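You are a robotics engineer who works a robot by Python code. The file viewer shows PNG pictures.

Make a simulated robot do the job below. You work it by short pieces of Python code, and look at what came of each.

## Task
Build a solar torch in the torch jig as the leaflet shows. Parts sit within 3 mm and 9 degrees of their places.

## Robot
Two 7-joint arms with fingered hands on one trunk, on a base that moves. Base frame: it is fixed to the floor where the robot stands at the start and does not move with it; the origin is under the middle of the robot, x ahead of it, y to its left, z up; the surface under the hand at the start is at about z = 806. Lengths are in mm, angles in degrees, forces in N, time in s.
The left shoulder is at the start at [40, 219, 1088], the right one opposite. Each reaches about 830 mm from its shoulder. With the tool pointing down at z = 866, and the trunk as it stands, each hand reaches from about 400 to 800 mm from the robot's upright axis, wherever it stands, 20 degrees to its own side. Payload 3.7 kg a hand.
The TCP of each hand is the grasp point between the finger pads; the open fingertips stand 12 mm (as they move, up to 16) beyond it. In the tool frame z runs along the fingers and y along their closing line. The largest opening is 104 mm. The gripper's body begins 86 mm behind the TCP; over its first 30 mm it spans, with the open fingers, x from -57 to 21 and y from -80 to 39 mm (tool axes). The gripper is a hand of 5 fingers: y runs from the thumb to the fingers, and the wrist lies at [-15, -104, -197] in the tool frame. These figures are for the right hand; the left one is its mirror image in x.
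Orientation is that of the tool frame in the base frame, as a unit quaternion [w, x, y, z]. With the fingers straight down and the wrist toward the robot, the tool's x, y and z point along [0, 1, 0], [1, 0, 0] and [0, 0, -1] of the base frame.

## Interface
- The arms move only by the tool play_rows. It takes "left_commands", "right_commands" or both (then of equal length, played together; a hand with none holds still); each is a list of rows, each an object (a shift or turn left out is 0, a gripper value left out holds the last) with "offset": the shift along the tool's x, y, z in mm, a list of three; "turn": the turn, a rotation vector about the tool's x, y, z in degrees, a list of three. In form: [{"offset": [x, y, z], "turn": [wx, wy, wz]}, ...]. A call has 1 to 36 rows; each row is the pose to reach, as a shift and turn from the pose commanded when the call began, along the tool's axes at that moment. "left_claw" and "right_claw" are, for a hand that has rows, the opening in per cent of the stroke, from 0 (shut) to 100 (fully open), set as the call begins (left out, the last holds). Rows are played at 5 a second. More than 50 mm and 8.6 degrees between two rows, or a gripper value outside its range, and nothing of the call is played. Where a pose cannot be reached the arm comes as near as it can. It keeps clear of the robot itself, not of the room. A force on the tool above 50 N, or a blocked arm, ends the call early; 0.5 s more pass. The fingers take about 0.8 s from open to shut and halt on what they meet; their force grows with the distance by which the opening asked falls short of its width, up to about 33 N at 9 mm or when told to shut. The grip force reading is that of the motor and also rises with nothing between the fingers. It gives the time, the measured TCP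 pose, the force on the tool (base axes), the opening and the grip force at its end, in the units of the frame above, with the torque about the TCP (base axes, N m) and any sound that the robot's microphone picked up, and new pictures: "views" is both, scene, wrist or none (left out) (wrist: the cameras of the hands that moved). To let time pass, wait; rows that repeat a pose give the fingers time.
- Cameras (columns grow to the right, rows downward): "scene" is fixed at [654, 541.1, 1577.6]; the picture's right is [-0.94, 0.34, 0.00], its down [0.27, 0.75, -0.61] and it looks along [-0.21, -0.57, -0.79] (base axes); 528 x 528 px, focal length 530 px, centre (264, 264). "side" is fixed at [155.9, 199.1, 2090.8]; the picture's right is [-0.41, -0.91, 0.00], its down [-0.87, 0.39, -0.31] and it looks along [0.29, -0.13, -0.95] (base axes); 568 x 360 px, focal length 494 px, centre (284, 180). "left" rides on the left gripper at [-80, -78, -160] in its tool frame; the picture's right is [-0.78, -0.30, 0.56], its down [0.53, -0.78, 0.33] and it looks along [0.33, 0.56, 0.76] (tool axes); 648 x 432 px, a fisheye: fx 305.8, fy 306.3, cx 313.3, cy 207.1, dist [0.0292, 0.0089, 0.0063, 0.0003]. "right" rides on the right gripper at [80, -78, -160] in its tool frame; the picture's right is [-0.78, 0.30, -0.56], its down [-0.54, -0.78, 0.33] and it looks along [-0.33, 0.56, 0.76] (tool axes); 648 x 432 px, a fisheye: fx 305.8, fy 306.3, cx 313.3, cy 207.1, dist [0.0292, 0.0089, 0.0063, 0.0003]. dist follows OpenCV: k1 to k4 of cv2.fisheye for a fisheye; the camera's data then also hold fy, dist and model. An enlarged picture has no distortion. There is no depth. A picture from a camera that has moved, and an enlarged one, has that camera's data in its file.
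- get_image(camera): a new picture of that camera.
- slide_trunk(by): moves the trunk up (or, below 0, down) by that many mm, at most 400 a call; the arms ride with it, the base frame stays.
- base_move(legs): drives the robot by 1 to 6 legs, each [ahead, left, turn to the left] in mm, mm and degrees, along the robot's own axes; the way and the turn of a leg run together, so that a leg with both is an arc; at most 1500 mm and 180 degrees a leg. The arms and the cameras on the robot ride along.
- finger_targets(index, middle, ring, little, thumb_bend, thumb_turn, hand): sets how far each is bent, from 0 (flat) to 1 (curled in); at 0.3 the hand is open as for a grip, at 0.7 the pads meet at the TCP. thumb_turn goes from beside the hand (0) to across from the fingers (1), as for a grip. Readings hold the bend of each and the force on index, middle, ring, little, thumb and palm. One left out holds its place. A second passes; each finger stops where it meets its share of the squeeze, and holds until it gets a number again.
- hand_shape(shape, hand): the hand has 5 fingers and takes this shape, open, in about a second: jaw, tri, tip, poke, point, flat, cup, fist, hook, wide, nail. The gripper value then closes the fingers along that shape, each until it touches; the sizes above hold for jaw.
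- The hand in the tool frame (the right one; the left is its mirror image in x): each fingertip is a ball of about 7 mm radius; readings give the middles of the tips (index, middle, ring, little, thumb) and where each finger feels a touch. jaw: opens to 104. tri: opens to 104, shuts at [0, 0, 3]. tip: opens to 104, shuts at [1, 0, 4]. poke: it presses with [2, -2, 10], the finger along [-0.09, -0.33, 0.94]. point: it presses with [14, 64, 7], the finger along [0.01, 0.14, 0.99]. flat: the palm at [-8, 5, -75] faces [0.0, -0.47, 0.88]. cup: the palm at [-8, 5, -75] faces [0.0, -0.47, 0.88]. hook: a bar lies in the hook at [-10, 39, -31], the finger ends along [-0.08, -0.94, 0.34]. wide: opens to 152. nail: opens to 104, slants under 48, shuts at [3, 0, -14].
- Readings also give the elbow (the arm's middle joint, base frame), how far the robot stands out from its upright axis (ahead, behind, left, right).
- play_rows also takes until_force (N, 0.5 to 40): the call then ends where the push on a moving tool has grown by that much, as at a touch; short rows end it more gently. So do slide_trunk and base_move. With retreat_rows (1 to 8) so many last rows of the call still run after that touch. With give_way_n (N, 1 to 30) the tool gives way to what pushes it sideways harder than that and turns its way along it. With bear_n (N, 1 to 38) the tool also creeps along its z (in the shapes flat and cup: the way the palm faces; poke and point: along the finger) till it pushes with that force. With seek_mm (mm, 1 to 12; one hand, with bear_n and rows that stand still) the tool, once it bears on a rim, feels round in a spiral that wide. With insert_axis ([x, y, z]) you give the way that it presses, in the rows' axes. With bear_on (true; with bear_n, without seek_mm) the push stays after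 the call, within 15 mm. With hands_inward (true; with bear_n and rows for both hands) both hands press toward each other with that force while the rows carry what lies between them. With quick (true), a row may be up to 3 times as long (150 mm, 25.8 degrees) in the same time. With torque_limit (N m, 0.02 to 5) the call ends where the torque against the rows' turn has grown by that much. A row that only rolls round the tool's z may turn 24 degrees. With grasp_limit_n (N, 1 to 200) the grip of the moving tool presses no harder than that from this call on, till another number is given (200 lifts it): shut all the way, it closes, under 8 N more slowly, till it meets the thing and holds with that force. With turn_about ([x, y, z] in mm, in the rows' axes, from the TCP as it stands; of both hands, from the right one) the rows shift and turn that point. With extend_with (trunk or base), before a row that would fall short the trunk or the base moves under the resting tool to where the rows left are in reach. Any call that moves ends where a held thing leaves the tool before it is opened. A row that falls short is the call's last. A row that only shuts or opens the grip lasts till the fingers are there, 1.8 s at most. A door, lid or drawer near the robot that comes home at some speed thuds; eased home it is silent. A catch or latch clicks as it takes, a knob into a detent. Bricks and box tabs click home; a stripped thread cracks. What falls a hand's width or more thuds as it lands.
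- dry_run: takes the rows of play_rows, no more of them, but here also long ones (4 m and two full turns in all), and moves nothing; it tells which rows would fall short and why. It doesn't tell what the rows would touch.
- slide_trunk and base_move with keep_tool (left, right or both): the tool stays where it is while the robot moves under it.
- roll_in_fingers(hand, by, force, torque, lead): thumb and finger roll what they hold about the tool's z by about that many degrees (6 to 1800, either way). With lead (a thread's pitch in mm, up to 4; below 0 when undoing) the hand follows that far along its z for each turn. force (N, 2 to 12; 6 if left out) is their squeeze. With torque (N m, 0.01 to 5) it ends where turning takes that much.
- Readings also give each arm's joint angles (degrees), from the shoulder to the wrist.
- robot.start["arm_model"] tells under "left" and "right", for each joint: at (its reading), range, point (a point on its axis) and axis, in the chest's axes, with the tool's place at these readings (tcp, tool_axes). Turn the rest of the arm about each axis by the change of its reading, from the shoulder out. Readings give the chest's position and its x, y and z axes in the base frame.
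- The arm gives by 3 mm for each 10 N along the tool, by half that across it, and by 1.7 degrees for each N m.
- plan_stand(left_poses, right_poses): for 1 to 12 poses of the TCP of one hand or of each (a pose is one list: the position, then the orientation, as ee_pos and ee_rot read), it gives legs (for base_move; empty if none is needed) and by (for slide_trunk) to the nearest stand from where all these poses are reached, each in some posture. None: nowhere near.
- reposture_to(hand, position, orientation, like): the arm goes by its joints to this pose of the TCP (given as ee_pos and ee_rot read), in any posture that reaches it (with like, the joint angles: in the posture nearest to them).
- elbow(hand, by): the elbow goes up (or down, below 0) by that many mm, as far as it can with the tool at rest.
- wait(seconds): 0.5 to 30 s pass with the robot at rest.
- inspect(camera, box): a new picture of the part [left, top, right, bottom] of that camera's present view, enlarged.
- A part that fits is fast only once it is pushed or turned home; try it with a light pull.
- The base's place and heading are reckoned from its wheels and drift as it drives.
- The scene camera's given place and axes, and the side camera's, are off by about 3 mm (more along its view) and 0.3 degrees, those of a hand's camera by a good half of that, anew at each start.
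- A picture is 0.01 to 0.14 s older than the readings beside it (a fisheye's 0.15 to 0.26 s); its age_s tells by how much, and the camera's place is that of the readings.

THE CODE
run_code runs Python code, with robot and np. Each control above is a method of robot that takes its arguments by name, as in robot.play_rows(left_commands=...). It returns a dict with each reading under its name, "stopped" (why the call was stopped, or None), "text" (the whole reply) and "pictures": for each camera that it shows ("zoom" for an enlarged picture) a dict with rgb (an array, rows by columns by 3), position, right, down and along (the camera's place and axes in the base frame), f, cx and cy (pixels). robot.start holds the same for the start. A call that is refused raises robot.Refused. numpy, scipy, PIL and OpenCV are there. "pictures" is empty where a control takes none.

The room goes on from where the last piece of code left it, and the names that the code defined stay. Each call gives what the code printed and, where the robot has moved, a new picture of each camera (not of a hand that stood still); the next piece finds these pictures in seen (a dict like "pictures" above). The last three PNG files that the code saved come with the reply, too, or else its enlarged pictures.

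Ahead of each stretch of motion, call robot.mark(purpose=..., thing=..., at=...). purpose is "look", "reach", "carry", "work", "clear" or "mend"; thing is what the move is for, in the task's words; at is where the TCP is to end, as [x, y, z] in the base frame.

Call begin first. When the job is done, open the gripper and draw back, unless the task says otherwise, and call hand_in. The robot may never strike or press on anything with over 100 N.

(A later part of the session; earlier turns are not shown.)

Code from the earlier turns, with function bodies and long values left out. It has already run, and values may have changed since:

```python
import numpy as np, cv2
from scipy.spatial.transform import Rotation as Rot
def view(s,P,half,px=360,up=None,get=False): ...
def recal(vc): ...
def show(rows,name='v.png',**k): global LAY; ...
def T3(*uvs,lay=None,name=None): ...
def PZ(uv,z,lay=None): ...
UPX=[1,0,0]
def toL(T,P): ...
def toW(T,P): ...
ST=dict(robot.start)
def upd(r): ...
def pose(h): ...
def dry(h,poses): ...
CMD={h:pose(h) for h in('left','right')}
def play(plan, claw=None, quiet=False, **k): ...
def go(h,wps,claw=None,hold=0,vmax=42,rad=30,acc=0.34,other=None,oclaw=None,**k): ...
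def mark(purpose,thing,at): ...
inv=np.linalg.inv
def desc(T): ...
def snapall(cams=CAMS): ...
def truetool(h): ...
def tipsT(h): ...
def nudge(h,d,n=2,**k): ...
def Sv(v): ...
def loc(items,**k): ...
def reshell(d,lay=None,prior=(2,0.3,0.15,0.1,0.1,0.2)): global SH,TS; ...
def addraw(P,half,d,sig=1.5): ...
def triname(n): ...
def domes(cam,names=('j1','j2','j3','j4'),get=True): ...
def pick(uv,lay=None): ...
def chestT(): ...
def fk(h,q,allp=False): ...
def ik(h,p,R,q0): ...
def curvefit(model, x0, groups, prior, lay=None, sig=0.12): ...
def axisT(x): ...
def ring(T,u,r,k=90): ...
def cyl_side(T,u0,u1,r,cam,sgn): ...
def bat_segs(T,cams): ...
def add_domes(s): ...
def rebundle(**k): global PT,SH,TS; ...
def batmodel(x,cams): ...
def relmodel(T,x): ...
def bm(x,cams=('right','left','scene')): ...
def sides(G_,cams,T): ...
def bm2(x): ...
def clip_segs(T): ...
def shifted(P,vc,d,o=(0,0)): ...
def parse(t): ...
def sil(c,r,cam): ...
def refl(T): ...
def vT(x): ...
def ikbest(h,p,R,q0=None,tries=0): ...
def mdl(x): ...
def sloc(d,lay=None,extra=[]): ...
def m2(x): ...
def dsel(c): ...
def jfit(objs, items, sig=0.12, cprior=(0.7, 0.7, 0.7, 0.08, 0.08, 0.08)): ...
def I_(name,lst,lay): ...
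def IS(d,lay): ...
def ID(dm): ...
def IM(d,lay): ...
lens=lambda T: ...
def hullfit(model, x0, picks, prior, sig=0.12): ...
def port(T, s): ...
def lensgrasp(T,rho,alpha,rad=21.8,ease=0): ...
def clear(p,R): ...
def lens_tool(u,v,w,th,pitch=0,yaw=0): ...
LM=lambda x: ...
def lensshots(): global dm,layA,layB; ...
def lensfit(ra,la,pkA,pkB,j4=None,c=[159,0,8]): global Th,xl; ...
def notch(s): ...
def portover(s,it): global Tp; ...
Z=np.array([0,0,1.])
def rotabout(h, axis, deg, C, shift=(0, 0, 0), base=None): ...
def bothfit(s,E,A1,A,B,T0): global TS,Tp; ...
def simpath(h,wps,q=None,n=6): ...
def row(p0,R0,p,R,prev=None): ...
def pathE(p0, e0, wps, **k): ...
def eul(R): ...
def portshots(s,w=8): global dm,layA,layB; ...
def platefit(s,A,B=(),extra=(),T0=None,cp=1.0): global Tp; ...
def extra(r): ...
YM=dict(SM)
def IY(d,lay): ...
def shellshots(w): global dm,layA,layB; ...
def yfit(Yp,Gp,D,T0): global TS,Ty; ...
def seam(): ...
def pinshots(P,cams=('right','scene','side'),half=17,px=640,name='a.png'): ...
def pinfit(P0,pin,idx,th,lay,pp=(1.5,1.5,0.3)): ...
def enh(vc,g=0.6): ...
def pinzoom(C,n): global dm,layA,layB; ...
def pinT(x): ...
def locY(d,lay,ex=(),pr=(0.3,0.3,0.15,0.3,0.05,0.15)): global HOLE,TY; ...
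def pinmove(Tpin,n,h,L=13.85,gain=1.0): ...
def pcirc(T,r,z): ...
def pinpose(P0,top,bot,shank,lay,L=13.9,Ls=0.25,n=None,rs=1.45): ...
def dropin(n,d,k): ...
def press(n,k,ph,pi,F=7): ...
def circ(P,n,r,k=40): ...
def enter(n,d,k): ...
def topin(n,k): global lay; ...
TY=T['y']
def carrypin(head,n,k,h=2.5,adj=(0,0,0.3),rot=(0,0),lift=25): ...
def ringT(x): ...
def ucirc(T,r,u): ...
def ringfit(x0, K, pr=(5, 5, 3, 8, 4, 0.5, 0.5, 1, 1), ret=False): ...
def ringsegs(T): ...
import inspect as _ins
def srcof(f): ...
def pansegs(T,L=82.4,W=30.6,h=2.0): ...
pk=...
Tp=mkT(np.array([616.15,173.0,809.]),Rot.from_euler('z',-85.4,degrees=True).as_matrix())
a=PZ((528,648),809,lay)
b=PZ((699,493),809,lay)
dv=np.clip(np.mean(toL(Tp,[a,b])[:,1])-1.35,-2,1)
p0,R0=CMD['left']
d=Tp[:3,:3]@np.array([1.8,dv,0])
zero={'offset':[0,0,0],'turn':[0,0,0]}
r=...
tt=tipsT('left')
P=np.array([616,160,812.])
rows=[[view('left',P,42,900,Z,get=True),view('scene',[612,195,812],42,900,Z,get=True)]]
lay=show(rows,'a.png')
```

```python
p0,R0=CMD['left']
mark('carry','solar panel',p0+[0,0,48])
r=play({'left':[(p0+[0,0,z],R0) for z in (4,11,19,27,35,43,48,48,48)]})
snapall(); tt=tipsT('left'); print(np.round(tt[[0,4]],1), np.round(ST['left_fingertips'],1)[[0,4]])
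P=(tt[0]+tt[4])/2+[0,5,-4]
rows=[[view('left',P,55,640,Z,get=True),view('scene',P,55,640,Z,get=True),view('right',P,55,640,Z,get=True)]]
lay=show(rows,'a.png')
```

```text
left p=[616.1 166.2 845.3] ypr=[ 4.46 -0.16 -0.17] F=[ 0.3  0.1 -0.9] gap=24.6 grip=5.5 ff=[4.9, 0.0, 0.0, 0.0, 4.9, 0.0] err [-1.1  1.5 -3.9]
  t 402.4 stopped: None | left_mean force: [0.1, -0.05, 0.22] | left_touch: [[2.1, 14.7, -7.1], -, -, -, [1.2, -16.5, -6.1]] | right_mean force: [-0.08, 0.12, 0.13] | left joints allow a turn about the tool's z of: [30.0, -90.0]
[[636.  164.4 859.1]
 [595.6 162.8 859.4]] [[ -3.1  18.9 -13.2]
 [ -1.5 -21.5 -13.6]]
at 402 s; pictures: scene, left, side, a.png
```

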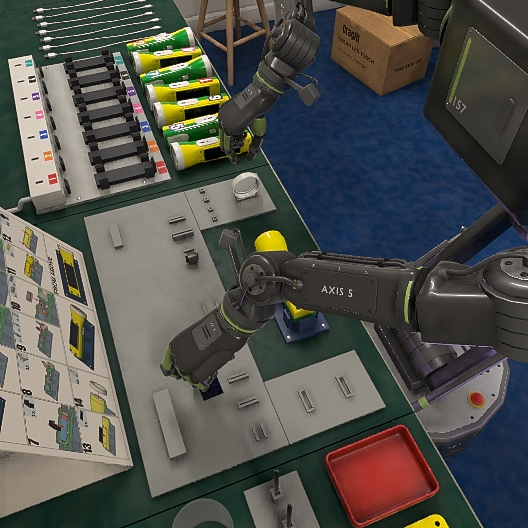

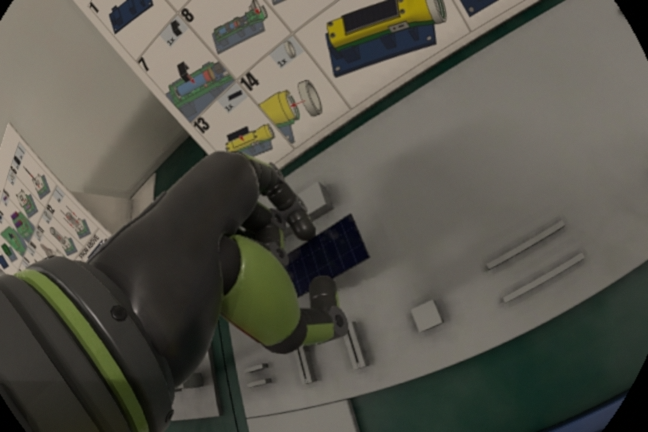

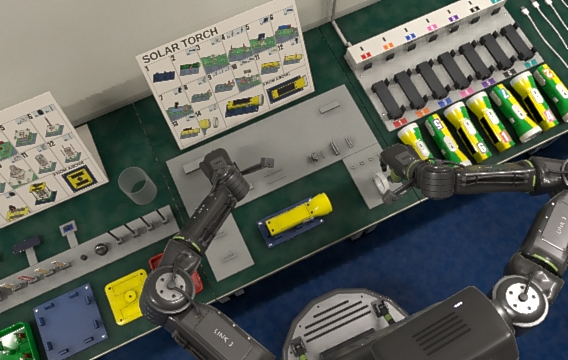

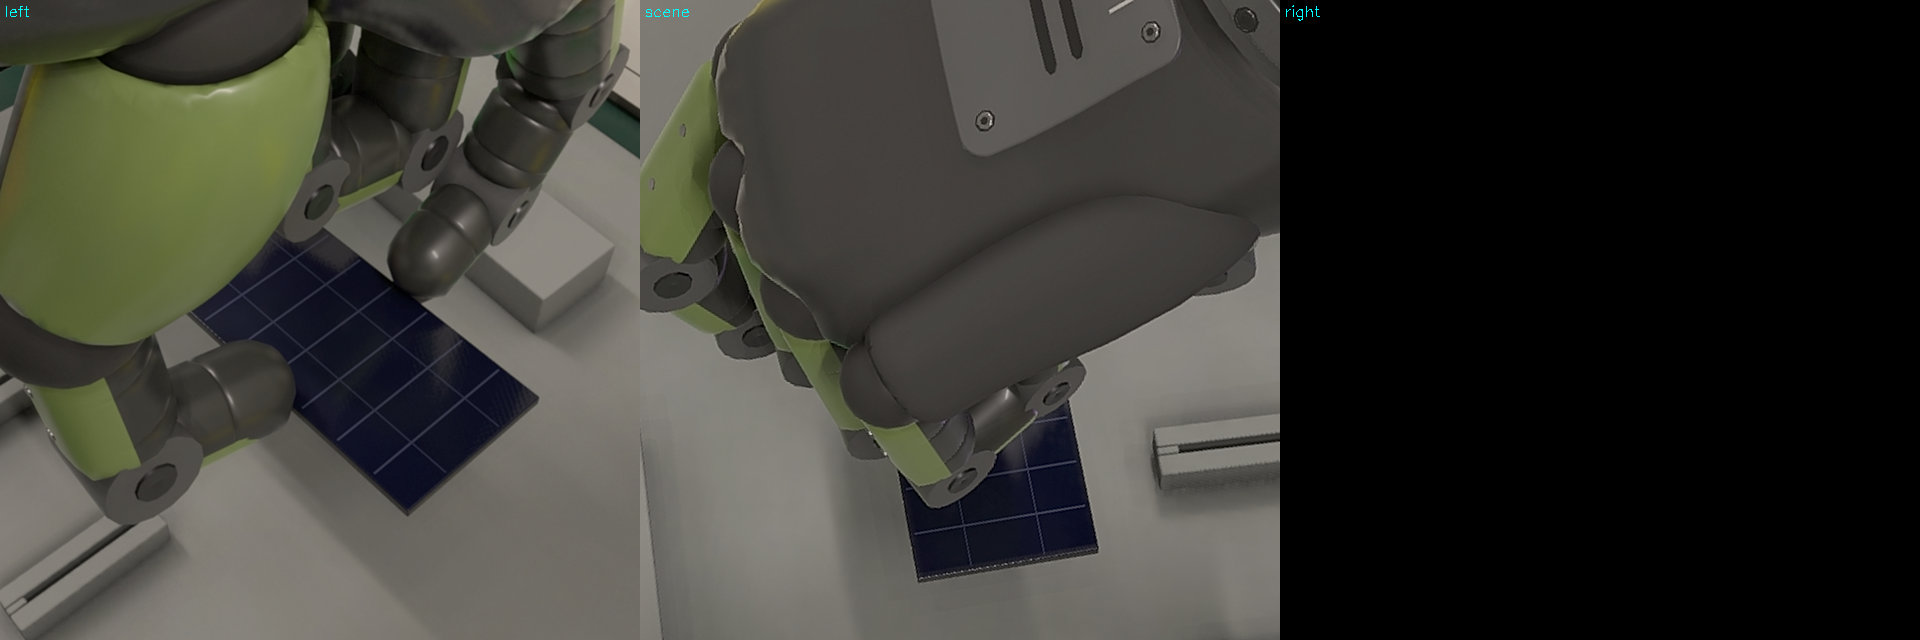

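```python
print([type(x) for x in pk], [getattr(x,'shape',None) for x in pk], [list(x.keys()) if isinstance(x,dict) else None for x in pk])
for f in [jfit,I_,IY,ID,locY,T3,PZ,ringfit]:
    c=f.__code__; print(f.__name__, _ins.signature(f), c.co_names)
print({k:np.round(v,1).tolist() for k,v in YM.items()})
rows=[[view('left',[617,150,854],36,900,Z,get=True),view('scene',[612,200,854],28,900,Z,get=True)]]
layP=show(rows,'a.png')
rows=[[view('side',toW(TY,[80,0,12]),105,1300,UPX,get=True)]]
layS=show(rows,'b.png')
```

```text
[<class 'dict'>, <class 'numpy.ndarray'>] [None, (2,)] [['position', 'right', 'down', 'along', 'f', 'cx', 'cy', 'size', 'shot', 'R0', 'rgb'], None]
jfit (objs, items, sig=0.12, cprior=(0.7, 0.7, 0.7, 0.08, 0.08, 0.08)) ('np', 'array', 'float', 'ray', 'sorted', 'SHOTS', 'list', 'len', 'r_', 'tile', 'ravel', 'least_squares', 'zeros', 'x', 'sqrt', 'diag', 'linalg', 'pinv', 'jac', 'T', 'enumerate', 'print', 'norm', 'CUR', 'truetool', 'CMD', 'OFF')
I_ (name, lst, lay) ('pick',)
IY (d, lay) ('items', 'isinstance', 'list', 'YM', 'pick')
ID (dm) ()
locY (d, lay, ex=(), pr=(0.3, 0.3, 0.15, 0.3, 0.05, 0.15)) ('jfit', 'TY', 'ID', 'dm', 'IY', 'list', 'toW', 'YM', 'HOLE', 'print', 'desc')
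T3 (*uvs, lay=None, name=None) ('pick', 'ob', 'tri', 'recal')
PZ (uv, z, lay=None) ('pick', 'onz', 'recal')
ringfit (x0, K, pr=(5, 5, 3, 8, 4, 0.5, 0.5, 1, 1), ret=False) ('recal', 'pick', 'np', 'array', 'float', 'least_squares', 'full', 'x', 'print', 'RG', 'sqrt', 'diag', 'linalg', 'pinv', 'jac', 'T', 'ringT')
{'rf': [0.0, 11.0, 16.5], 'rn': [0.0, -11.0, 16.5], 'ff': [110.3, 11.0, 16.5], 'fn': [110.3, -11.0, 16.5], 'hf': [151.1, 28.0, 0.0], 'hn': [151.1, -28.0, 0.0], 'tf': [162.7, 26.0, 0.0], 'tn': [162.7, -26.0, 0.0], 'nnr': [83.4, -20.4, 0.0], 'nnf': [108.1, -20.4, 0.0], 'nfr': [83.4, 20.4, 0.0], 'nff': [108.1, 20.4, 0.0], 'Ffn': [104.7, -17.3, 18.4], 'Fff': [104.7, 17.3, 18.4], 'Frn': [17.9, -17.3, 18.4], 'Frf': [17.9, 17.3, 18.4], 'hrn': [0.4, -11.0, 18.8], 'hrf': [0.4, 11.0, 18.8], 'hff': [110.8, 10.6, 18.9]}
at 402 s; pictures: a.png, b.png
```

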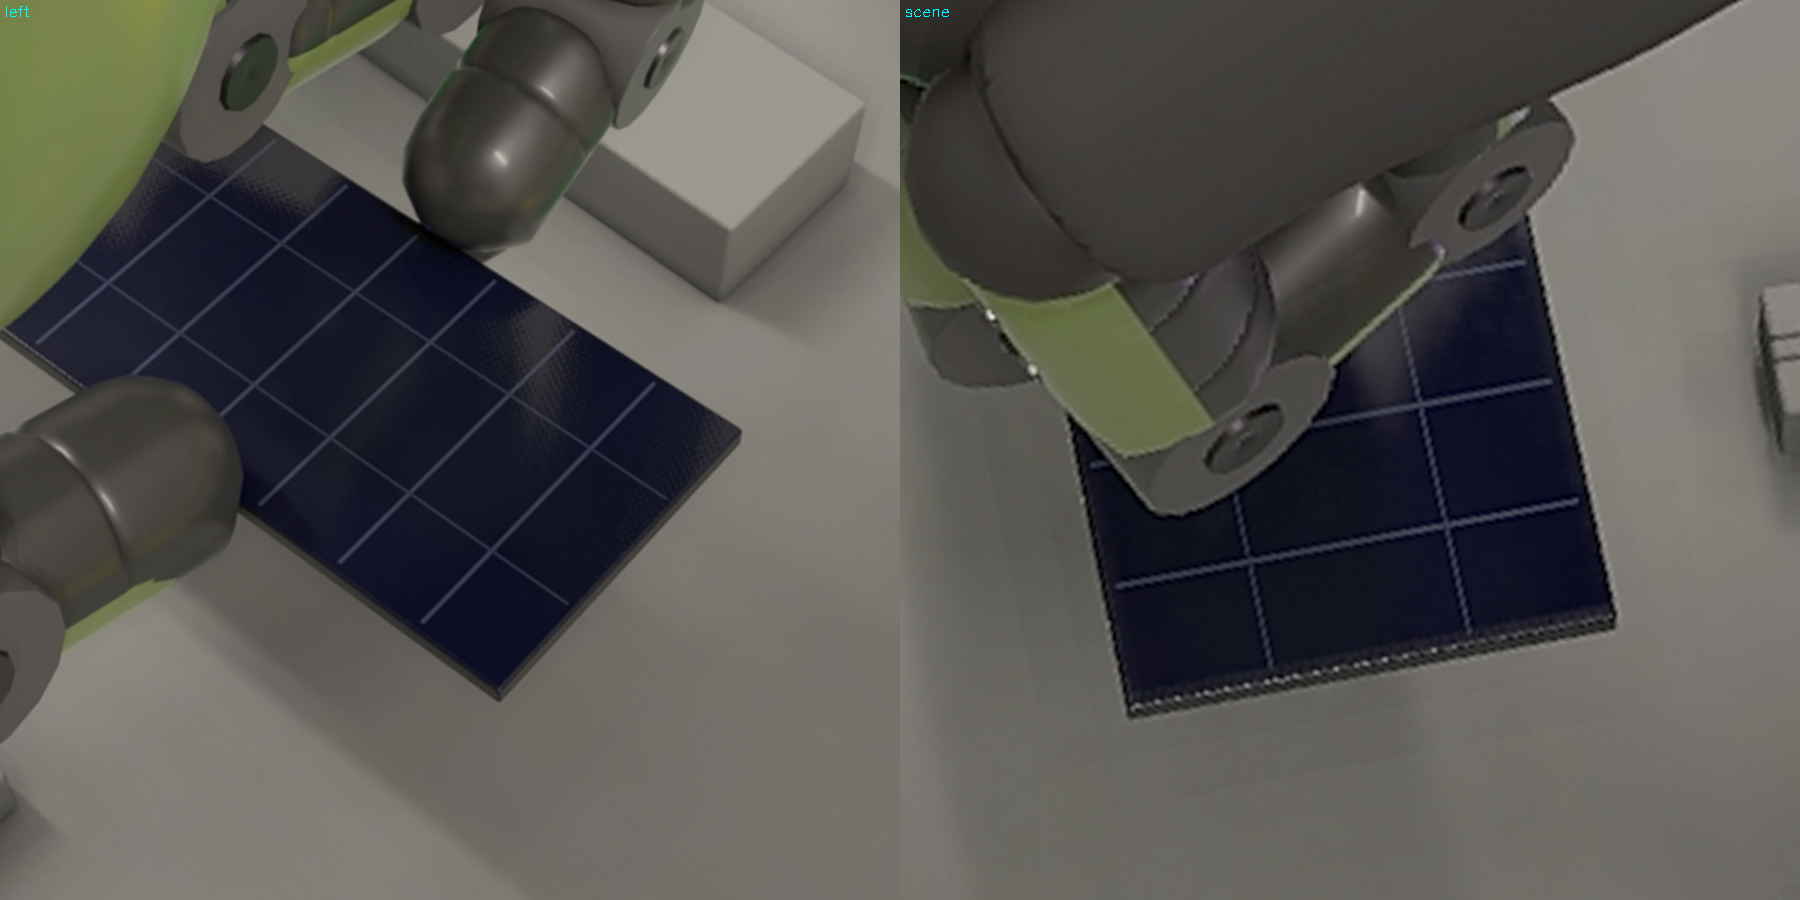

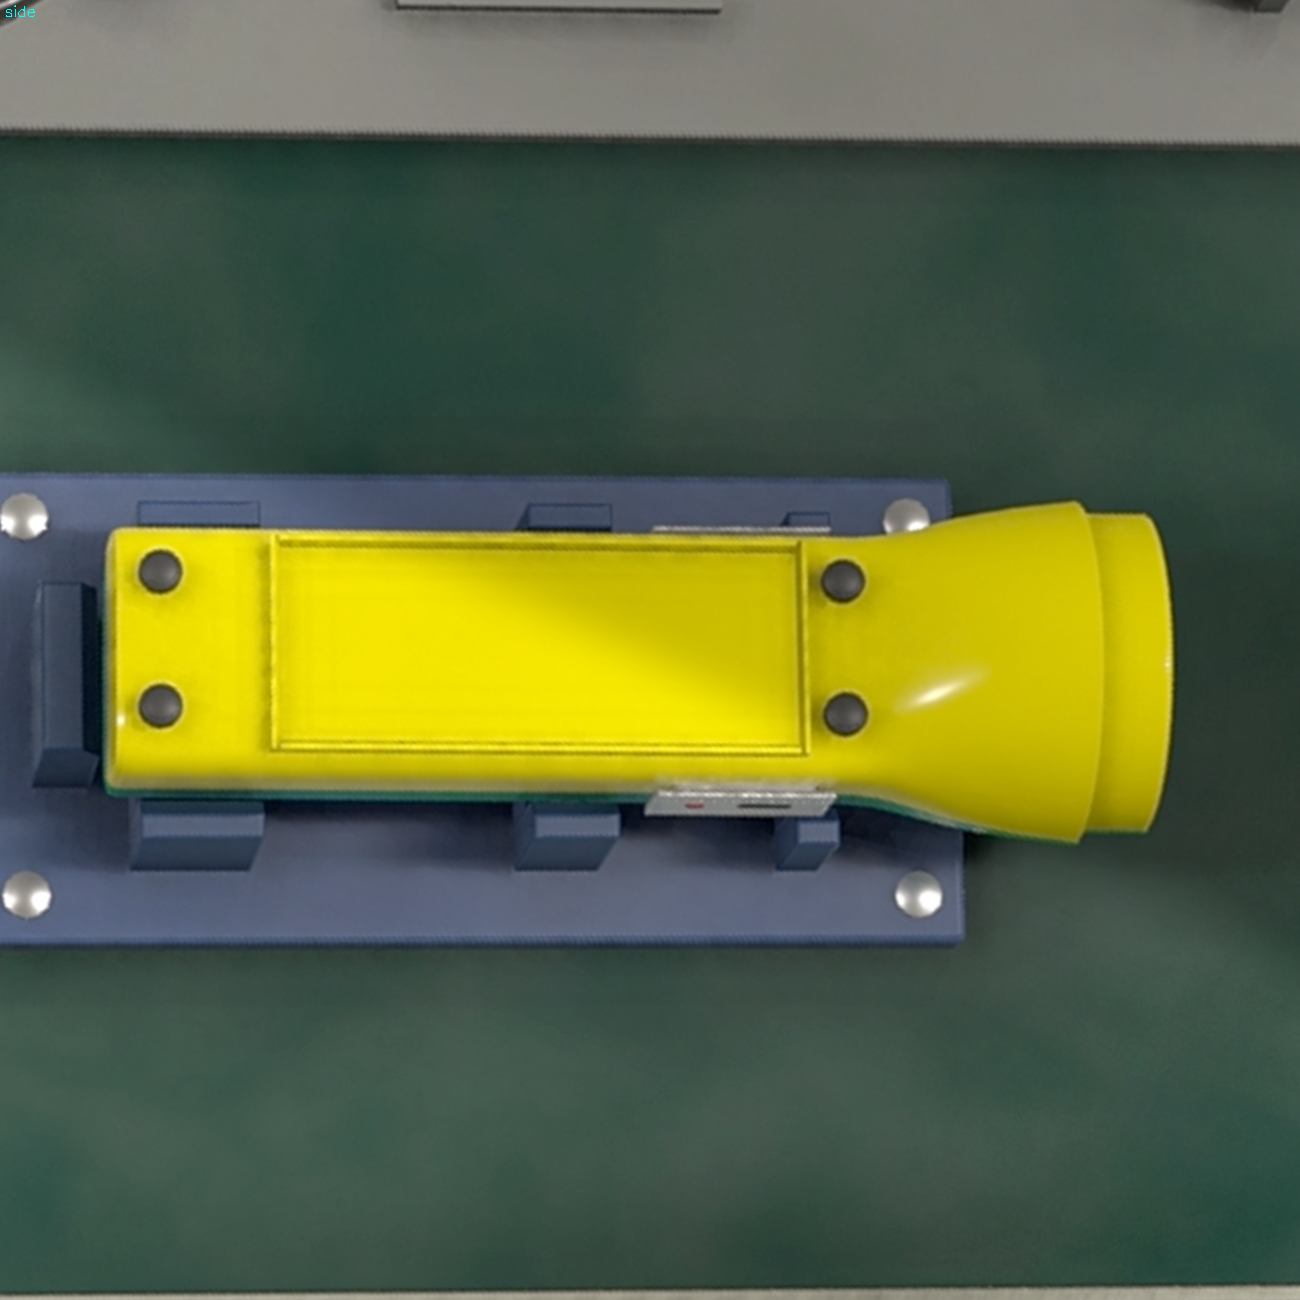

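```python
from scipy.optimize import least_squares
def rays_(lst,lay):
    out=[]
    for m,uv in lst:
        vc,q=pick(uv,lay); vc=recal(vc)
        d=np.array(vc['along'])+np.array(vc['right'])*(q[0]-vc['cx'])/vc['f']+np.array(vc['down'])*(q[1]-vc['cy'])/vc['f']
        out.append((m,np.array(vc['position'],float),d/np.linalg.norm(d)))
    return out
def panm(m,g):
    if m[0]=='c': return [m[1]*41.2,m[2]*15.3,0]
    return [(5-m[1])*g[0],m[2]*g[1],0]
def xT(T0,x): 
    D=np.eye(4); D[:3,:3]=Rot.from_rotvec(np.radians(x[3:6])).as_matrix(); D[:3,3]=x[:3]; return T0@D
PG=np.array([8.24,6.1])
def panfit(T0,RS,free=True,pr=(5,5,5,5,5,5)):
    def f(x):
        T=xT(T0,x); g=PG+x[6:8]; r=[]
        for m,o,d in RS:
            e=toW(T,panm(m,g))-o; r+=list((e-d*(e@d))/0.1)
        return np.r_[r,x[:6]/np.array(pr),x[6:8]/(0.5 if free else 1e-3)]
    s=least_squares(f,np.zeros(8)); sd=np.sqrt(np.diag(np.linalg.pinv(s.jac.T@s.jac)))
    print('res',np.round(np.linalg.norm(s.fun[:-8].reshape(-1,3),axis=1)*0.1,2),'sd',np.round(sd,2),'g',PG+s.x[6:8])
    return xT(T0,s.x),PG+s.x[6:8]
Ll=[(('c',1,-1),(500,691)),(('c',1,1),(741,430))]+[(('g',k+1,-1),uv) for k,uv in enumerate([(492,550),(409,494),(331,437),(254,385),(180,333),(108,283)])]+[(('g',k+1,1),uv) for k,uv in enumerate([(591,447),(510,394),(431,342),(355,292),(282,244),(210,197)])]
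Ls=[(('c',-1,1),(1130,708)),(('c',-1,-1),(1613,613)),(('g',9,1),(1250,561)),(('g',9,-1),(1447,525)),(('g',8,-1),(1422,407))]
T0=Tp.copy(); T0[2,3]=853
T1,g=panfit(T0,rays_(Ll,layP)); print(desc(T1))
T2,g=panfit(T0,rays_(Ll+Ls,layP)); print(desc(T2))
print(np.round(toL(T2,tipsT('left')[[0,4]]),2))
print('TY',desc(TY))
for n,uv in dict(hrf=(160,571),hrn=(160,705),hff=(843,581),hfn=(846,713)).items():
    print(n,np.round(toL(TY,PZ(uv,toW(TY,[55,0,18.9])[2],layS)),2))
for n,uv in dict(Frf=(270,533),Frn=(272,746),Fff=(808,541),Ffn=(813,752)).items():
    print(n,np.round(toL(TY,PZ(uv,toW(TY,[55,0,18.45])[2],layS)),2))
```

```text
res [0.07 0.06 0.04 0.09 0.09 0.01 0.02 0.03 0.07 0.04 0.03 0.02 0.06 0.06] sd [0.19 0.19 0.35 0.41 0.32 0.16 0.02 0.04] g [8.25 6.22]
p=[615.63 173.92 854.87] rot=[ -2.07   0.03 -85.92]
res [0.06 0.15 0.03 0.09 0.1  0.05 0.08 0.09 0.09 0.03 0.04 0.02 0.09 0.07 0.05 0.24 0.08 0.09 0.21] sd [0.06 0.07 0.11 0.31 0.27 0.1  0.02 0.03] g [8.26 6.22]
p=[615.34 173.63 855.41] rot=[ -2.41   0.08 -85.92]
[[ 10.76  19.85   3.98]
 [  9.45 -20.56   3.15]]
TY p=[431.18 117.37 842.77] rot=[  0.16  -0.09 -88.51]
hrf [ 0.44 11.19 18.83]
hrn [  0.17 -10.68  18.89]
hff [110.79  10.    18.91]
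hfn [110.59 -11.79  18.97]
Frf [18.19 17.61 18.37]
Frn [ 17.96 -17.22  18.47]
Fff [105.34  16.71  18.44]
Ffn [105.1  -18.11  18.54]
at 402 s; pictures: none, as the robot has not moved
```

```python
PG=g.copy()
TY=xT(TY,[0.15,0.25,0,0,0,-0.5]); print(desc(TY))
TinP=inv(truetool('left'))@T2
def pangoal(dw=0,du=0.2,th=-2.5):
    return xT(xT(TY,[61.3+du+10,0,21.35+dw,0,th,0]),[-10,0,0,0,0,0])
Tg=pangoal(6); Tt=Tg@inv(TinP); print(desc(Tg)); print(Tt[:3,3],eul(Tt[:3,:3]))
off=CMD['left'][0]-truetool('left')[:3,3]; print('off',off, eul(CMD['left'][1]), eul(truetool('left')[:3,:3]))
Rg=Tt[:3,:3]@truetool('left')[:3,:3].T@CMD['left'][1]; pg=Tt[:3,3]+off*[0.5,0.5,1]
print(pg,eul(Rg))
p0=CMD['left'][0]
wps=[(np.array([p0[0]-35,p0[1]-23,pg[2]+24]),Rg),(pg+[12,8,24],Rg),(pg,Rg,12)]
print(dry('left',[(w[0],w[1]) for w in wps]))
mark('carry','solar panel',pg)
go('left',wps,hold=2,vmax=32,rad=25)
snapall()
```

```text
p=[431.43 117.22 842.77] rot=[  0.16  -0.09 -89.01]
p=[432.42  55.7  869.64] rot=[ -1.79  -2.06 -89.  ]
[433.93  47.81 860.23] [ 1.47 -1.92 -1.23]
off [ 0.25 -1.28  3.36] [ 4.54 -0.08 -0.08] [ 4.5  -0.12 -0.2 ]
[434.05  47.17 863.6 ] [ 1.51 -1.87 -1.12]
every row is in reach
left fingertips at the last pose, as now bent (base frame): [[453.0, 44.0, 877.0], [429.0, 56.0, 921.0], [427.0, 72.0, 927.0], [425.0, 83.0, 932.0], [412.0, 44.0, 877.0]]
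left p=[432.8  48.5 860. ] ypr=[ 1.48 -2.09 -1.16] F=[-0.3 -0.4 -0.4] gap=24.7 grip=5.1 ff=[6.4, 0.0, 0.0, 0.0, 6.3, 0.0] err [-1.25  1.33 -3.6 ]
  t 405.1 stopped: None | left_mean force: [0.19, 0.04, -0.07] | left_touch: [[2.1, 14.8, -7.7], -, -, -, [1.3, -15.9, -6.9]] | right_mean force: [-0.06, 0.08, -0.26] | left joints allow a turn about the tool's z of: [60.0, -80.0]
at 405 s; pictures: scene, left, side
```

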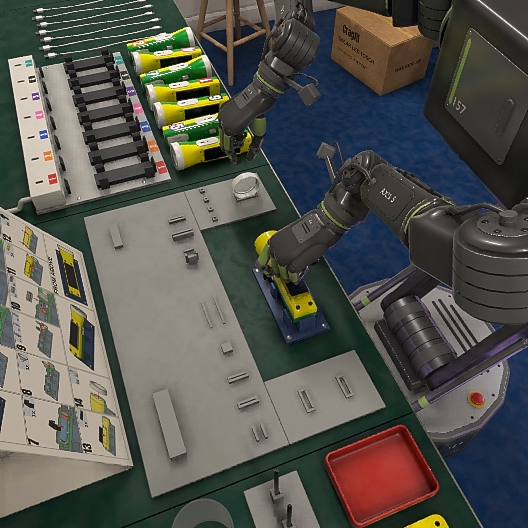

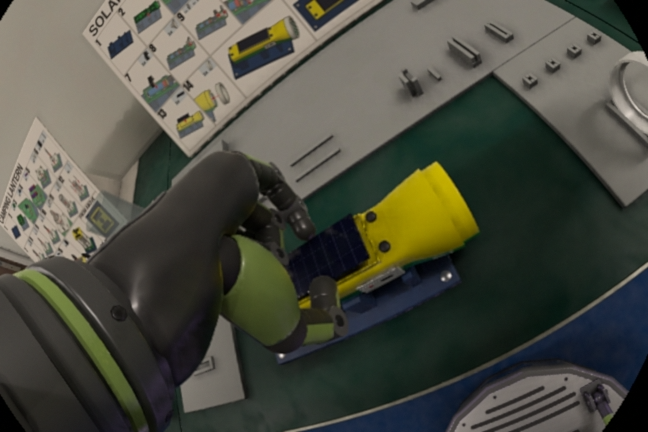

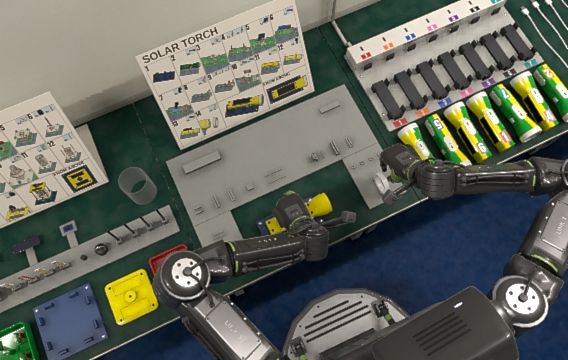

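```python
rows=[[view('left',toW(TY,[88,0,22]),38,960,Z,get=True),view('scene',toW(TY,[20,0,22]),30,960,Z,get=True)]]
layP=show(rows,'a.png')
rows=[[view('right',toW(TY,[88,0,22]),45,900,Z,get=True),view('side',toW(TY,[20,0,22]),40,900,UPX,get=True)]]
layQ=show(rows,'b.png')
```

```text
at 405 s; pictures: a.png, b.png
```

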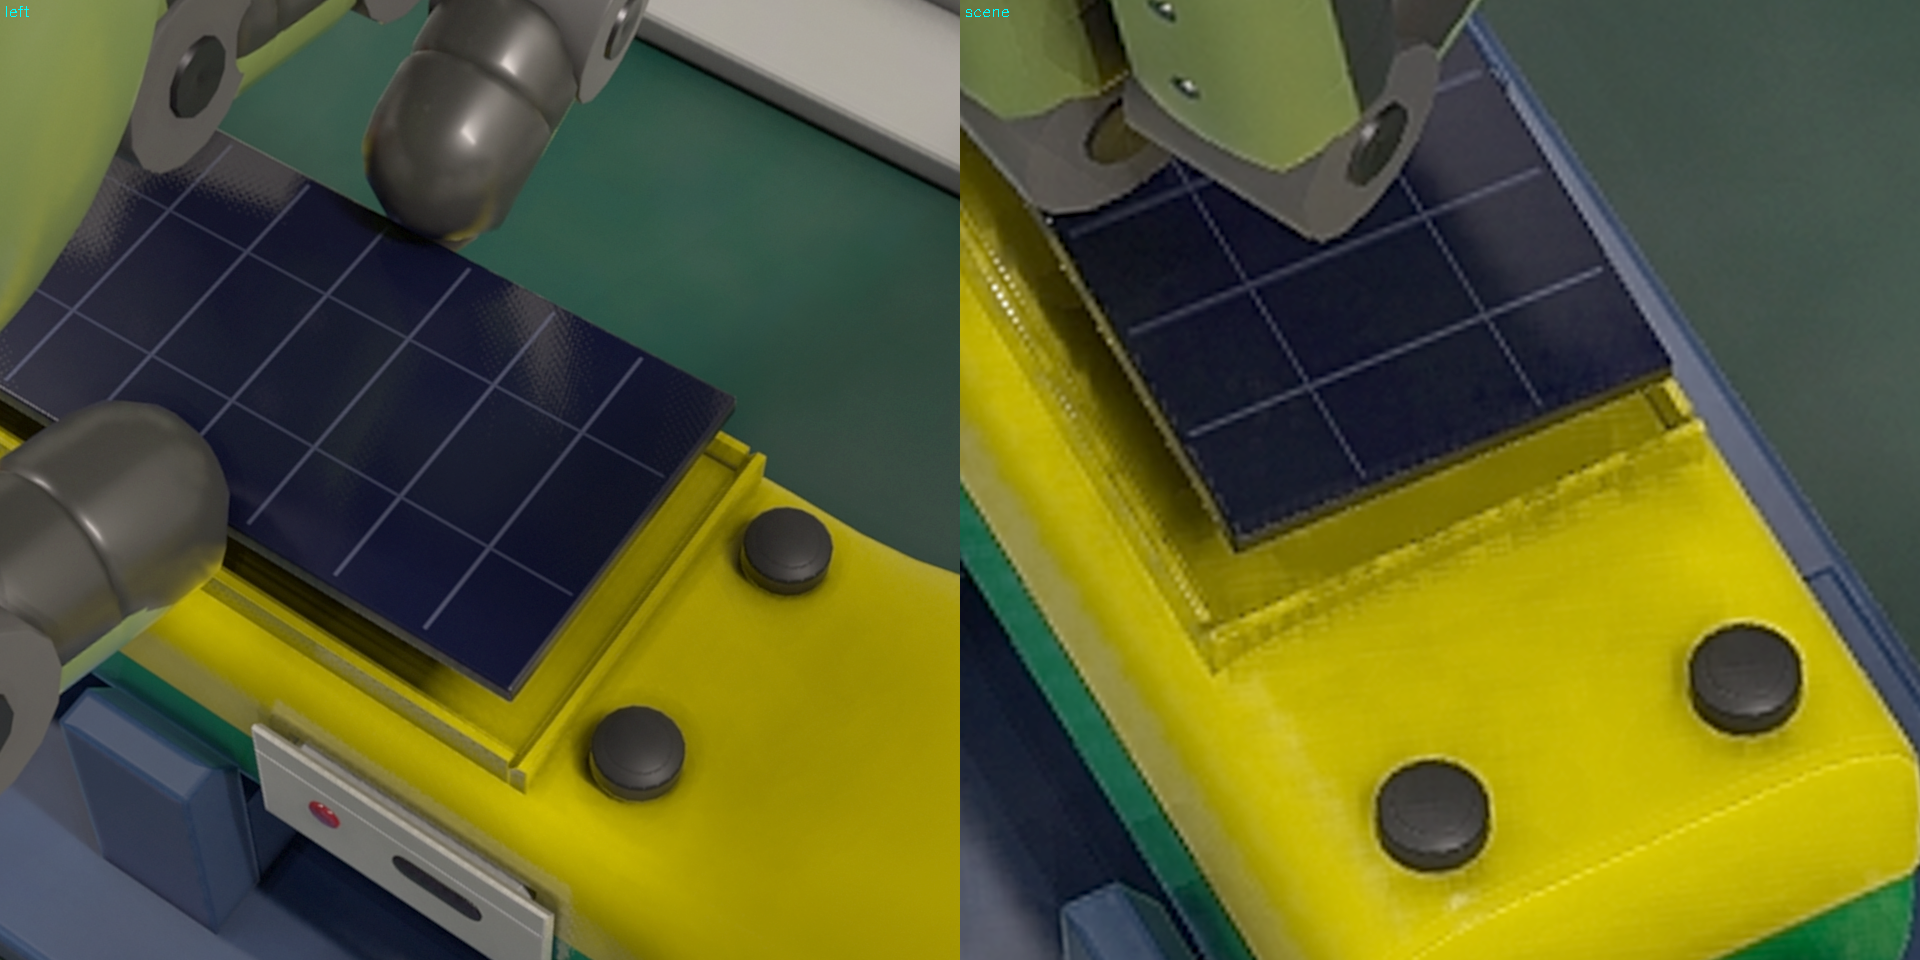

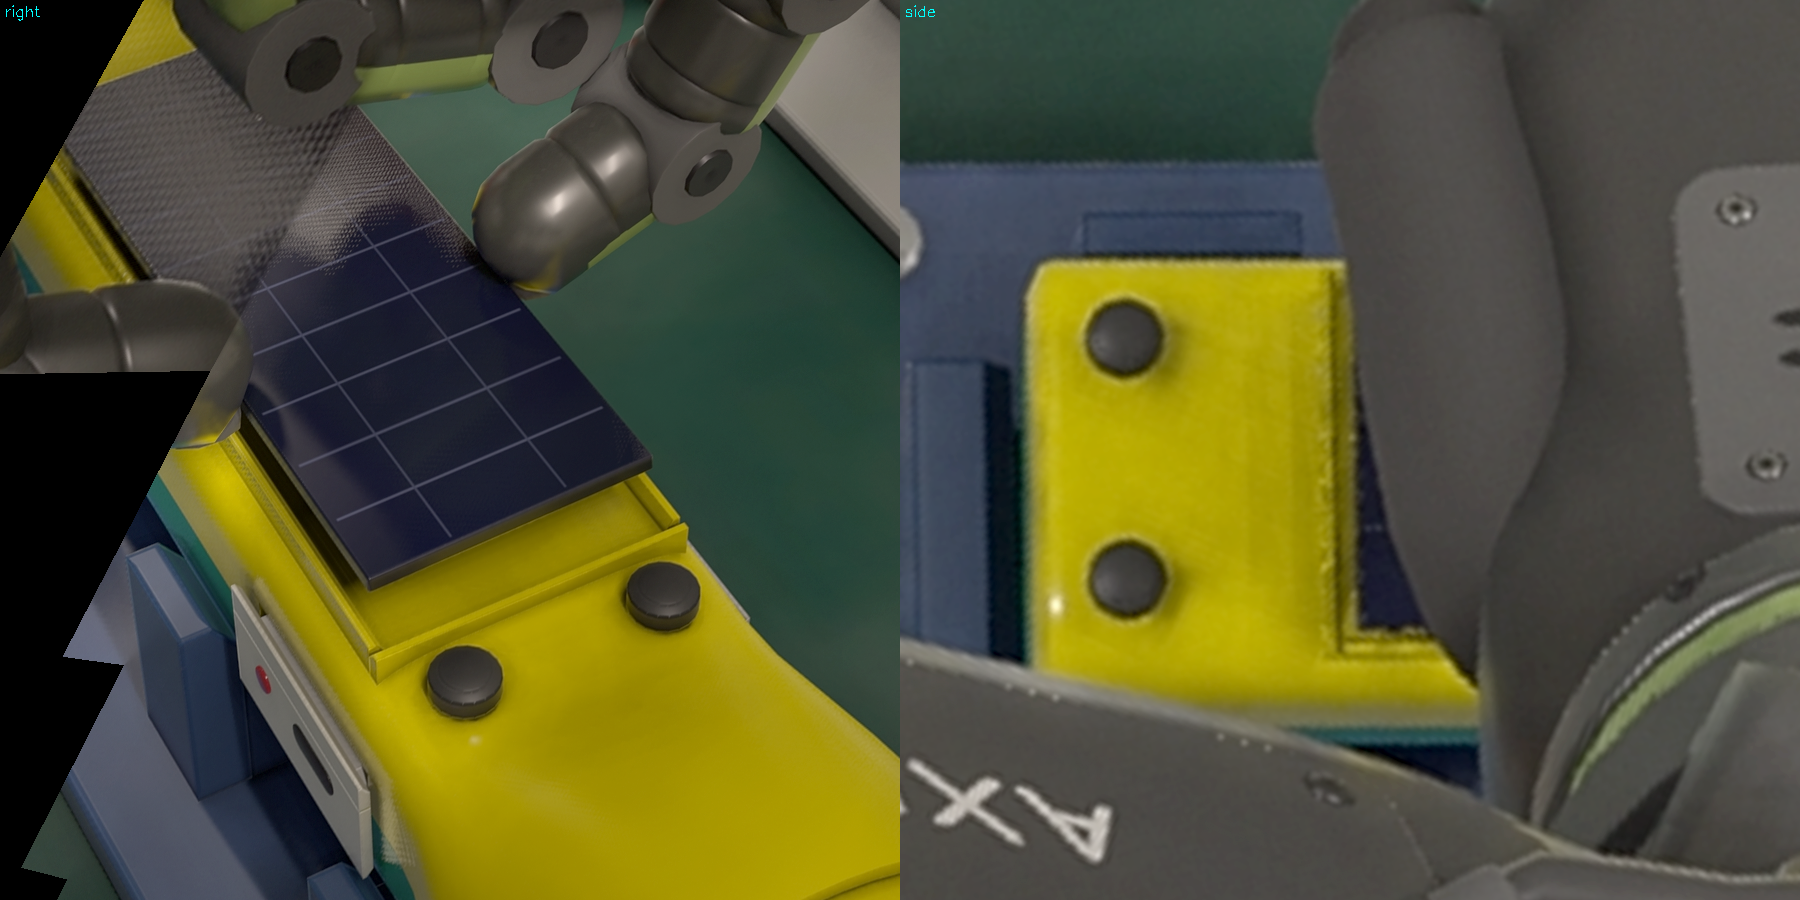

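```python
def pairfit(TA0,TB0,groups,mA,prA=(3,3,3,3,3,3),prB=(0.5,0.5,0.2,0.3,0.1,0.3),sig=0.1):
    # groups: list of (raysA, raysB, cam translation prior)
    n=len(groups)
    def f(x):
        TA=xT(TA0,x[:6]); TB=xT(TB0,x[6:12]); r=[]
        for i,(RA,RB,cp) in enumerate(groups):
            t=x[12+3*i:15+3*i]
            for m,o,d in RA:
                e=toW(TA,mA(m))-o-t; r+=list((e-d*(e@d))/sig)
            for m,o,d in RB:
                e=toW(TB,YM[m] if isinstance(m,str) else m)-o-t; r+=list((e-d*(e@d))/sig)
        pri=np.r_[prA,prB,np.repeat([g_[2] for g_ in groups],3)]
        return np.r_[r,x/pri]
    N=12+3*n; s=least_squares(f,np.zeros(N))
    print('res',np.round(np.linalg.norm(s.fun[:-N].reshape(-1,3),axis=1)*sig,2)); print('cams',np.round(s.x[12:].reshape(-1,3),2).tolist())
    return xT(TA0,s.x[:6]),xT(TB0,s.x[6:12])
def gl(side,uvs,k0=1): return [(('g',k0+k,side),uv) for k,uv in enumerate(uvs)]
LA=[(('c',1,-1),(511,690)),(('c',1,1),(735,401))]+gl(-1,[(488,546),(401,495),(315,447),(232,400),(152,355),(75,310)])+gl(1,[(582,432),(494,385),(409,339),(327,295),(247,252),(169,210)])
LB=[('Ffn',(526,777)),('Fff',(766,459))]
RA=[(('c',1,-1),(369,577)),(('c',1,1),(652,459))]+gl(-1,[(416,486),(377,434),(339,382),(302,334)])+gl(1,[(529,438),(487,387),(447,338),(409,290)])
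RB=[('Ffn',(378,660)),('Fff',(688,526))]
SA=[(('c',-1,1),(1236,538)),(('c',-1,-1),(1671,362))]+gl(1,[(1252,286),(1309,386)],8)+gl(-1,[(1425,215),(1484,317)],8)
SB=[('Frf',(1211,637)),('Frn',(1703,424)),('hrf',(1433,810)),('hrn',(1745,673))]
DA=[(('c',-1,-1),(1358,630))]; DB=[('hrf',(1125,337)),('hrn',(1128,578))]
G=[(rays_(LA,layP),rays_(LB,layP),1.0),(rays_(RA,layQ),rays_(RB,layQ),1.5),(rays_(SA,layP),rays_(SB,layP),0.1),(rays_(DA,layQ),rays_(DB,layQ),0.15)]
TA,TB=pairfit(truetool('left')@TinP,TY,G,lambda m:panm(m,PG))
rel=inv(TB)@TA; print('panel in torch',desc(rel)); print(desc(TB)); 
cs=np.array([[41.2,15.3,-2],[41.2,-15.3,-2],[-41.2,15.3,-2],[-41.2,-15.3,-2]]); print(np.round(toW(rel,cs),2))
print('pred',desc(inv(TY)@truetool('left')@TinP))
```

```text
res [0.11 0.15 0.15 0.16 0.09 0.07 0.08 0.17 0.05 0.04 0.06 0.02 0.03 0.09 0.35 0.23 0.01 0.26 0.09 0.14 0.03 0.11 0.07 0.1  0.19 0.25 0.24 0.3  0.18 0.19 0.23
 0.03 0.08 0.18 0.22 0.42 0.3  0.21 0.2  0.1  0.15]
cams [[-0.18, -0.11, -0.01], [-0.16, 0.98, -0.09], [0.02, 0.01, -0.02], [-0.03, -0.03, -0.01]]
panel in torch p=[61.39 -1.21 26.3 ] rot=[ 1.21 -3.02 -0.09]
p=[431.34 117.26 842.87] rot=[  0.26  -0.13 -89.15]
[[102.65  14.04  26.8 ]
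 [102.62 -16.55  26.15]
 [ 20.37  14.22  22.45]
 [ 20.34 -16.37  21.81]]
pred p=[61.28 -1.41 26.91] rot=[ 0.17 -2.45  0.06]
at 405 s; pictures: none, as the robot has not moved
```

```python
TY=TB.copy(); TinP=inv(truetool('left'))@TA
def movepart(h,Tnow,Tgoal):
    D=Tgoal@inv(Tnow); tt_=truetool(h); Tn=D@tt_
    p0,R0=CMD[h]
    return p0+(Tn[:3,3]-tt_[:3,3]), D[:3,:3]@R0
Tg=xT(TY,[61.45,0.1,23.4,-0.4,-3.0,0])
pg,Rg=movepart('left',TA,Tg); print(pg-CMD['left'][0],eul(Rg))
p0,R0=CMD['left']
mark('carry','solar panel',pg)
r=play({'left':[(np.r_[pg[:2],(p0[2]+pg[2])/2],Rg),(pg,Rg),(pg,Rg),(pg,Rg)]})
snapall()
rel=inv(TY)@truetool('left')@TinP; print('pred',desc(rel))
rows=[[view('left',toW(TY,[88,0,22]),38,960,Z,get=True),view('scene',toW(TY,[20,0,22]),30,960,Z,get=True)]]
layP=show(rows,'a.png')
rows=[[view('right',toW(TY,[88,0,22]),45,900,Z,get=True),view('side',toW(TY,[20,0,22]),40,900,UPX,get=True)]]
layQ=show(rows,'b.png')
```

```text
[ 1.08 -0.04 -2.93] [ 1.56 -0.26 -1.07]
left p=[434.7  47.6 857.6] ypr=[ 1.46 -0.39 -1.06] F=[ 0.1 -0.2 -0.1] gap=24.7 grip=5.0 ff=[6.4, 0.1, 0.0, 0.1, 6.2, 0.1] err [-0.43  0.46 -3.07]
  t 406.0 stopped: None | left_mean force: [-0.54, -0.08, -0.3] | left_touch: [[2.1, 15.1, -8.4], -, -, -, [1.3, -16.0, -7.0]] | right_mean force: [0.15, -0.25, -0.45] | left joints allow a turn about the tool's z of: [60.0, -90.0]
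pred p=[62.35  0.92 24.33] rot=[-0.48 -2.97 -0.08]
at 406 s; pictures: scene, side, a.png, b.png
```

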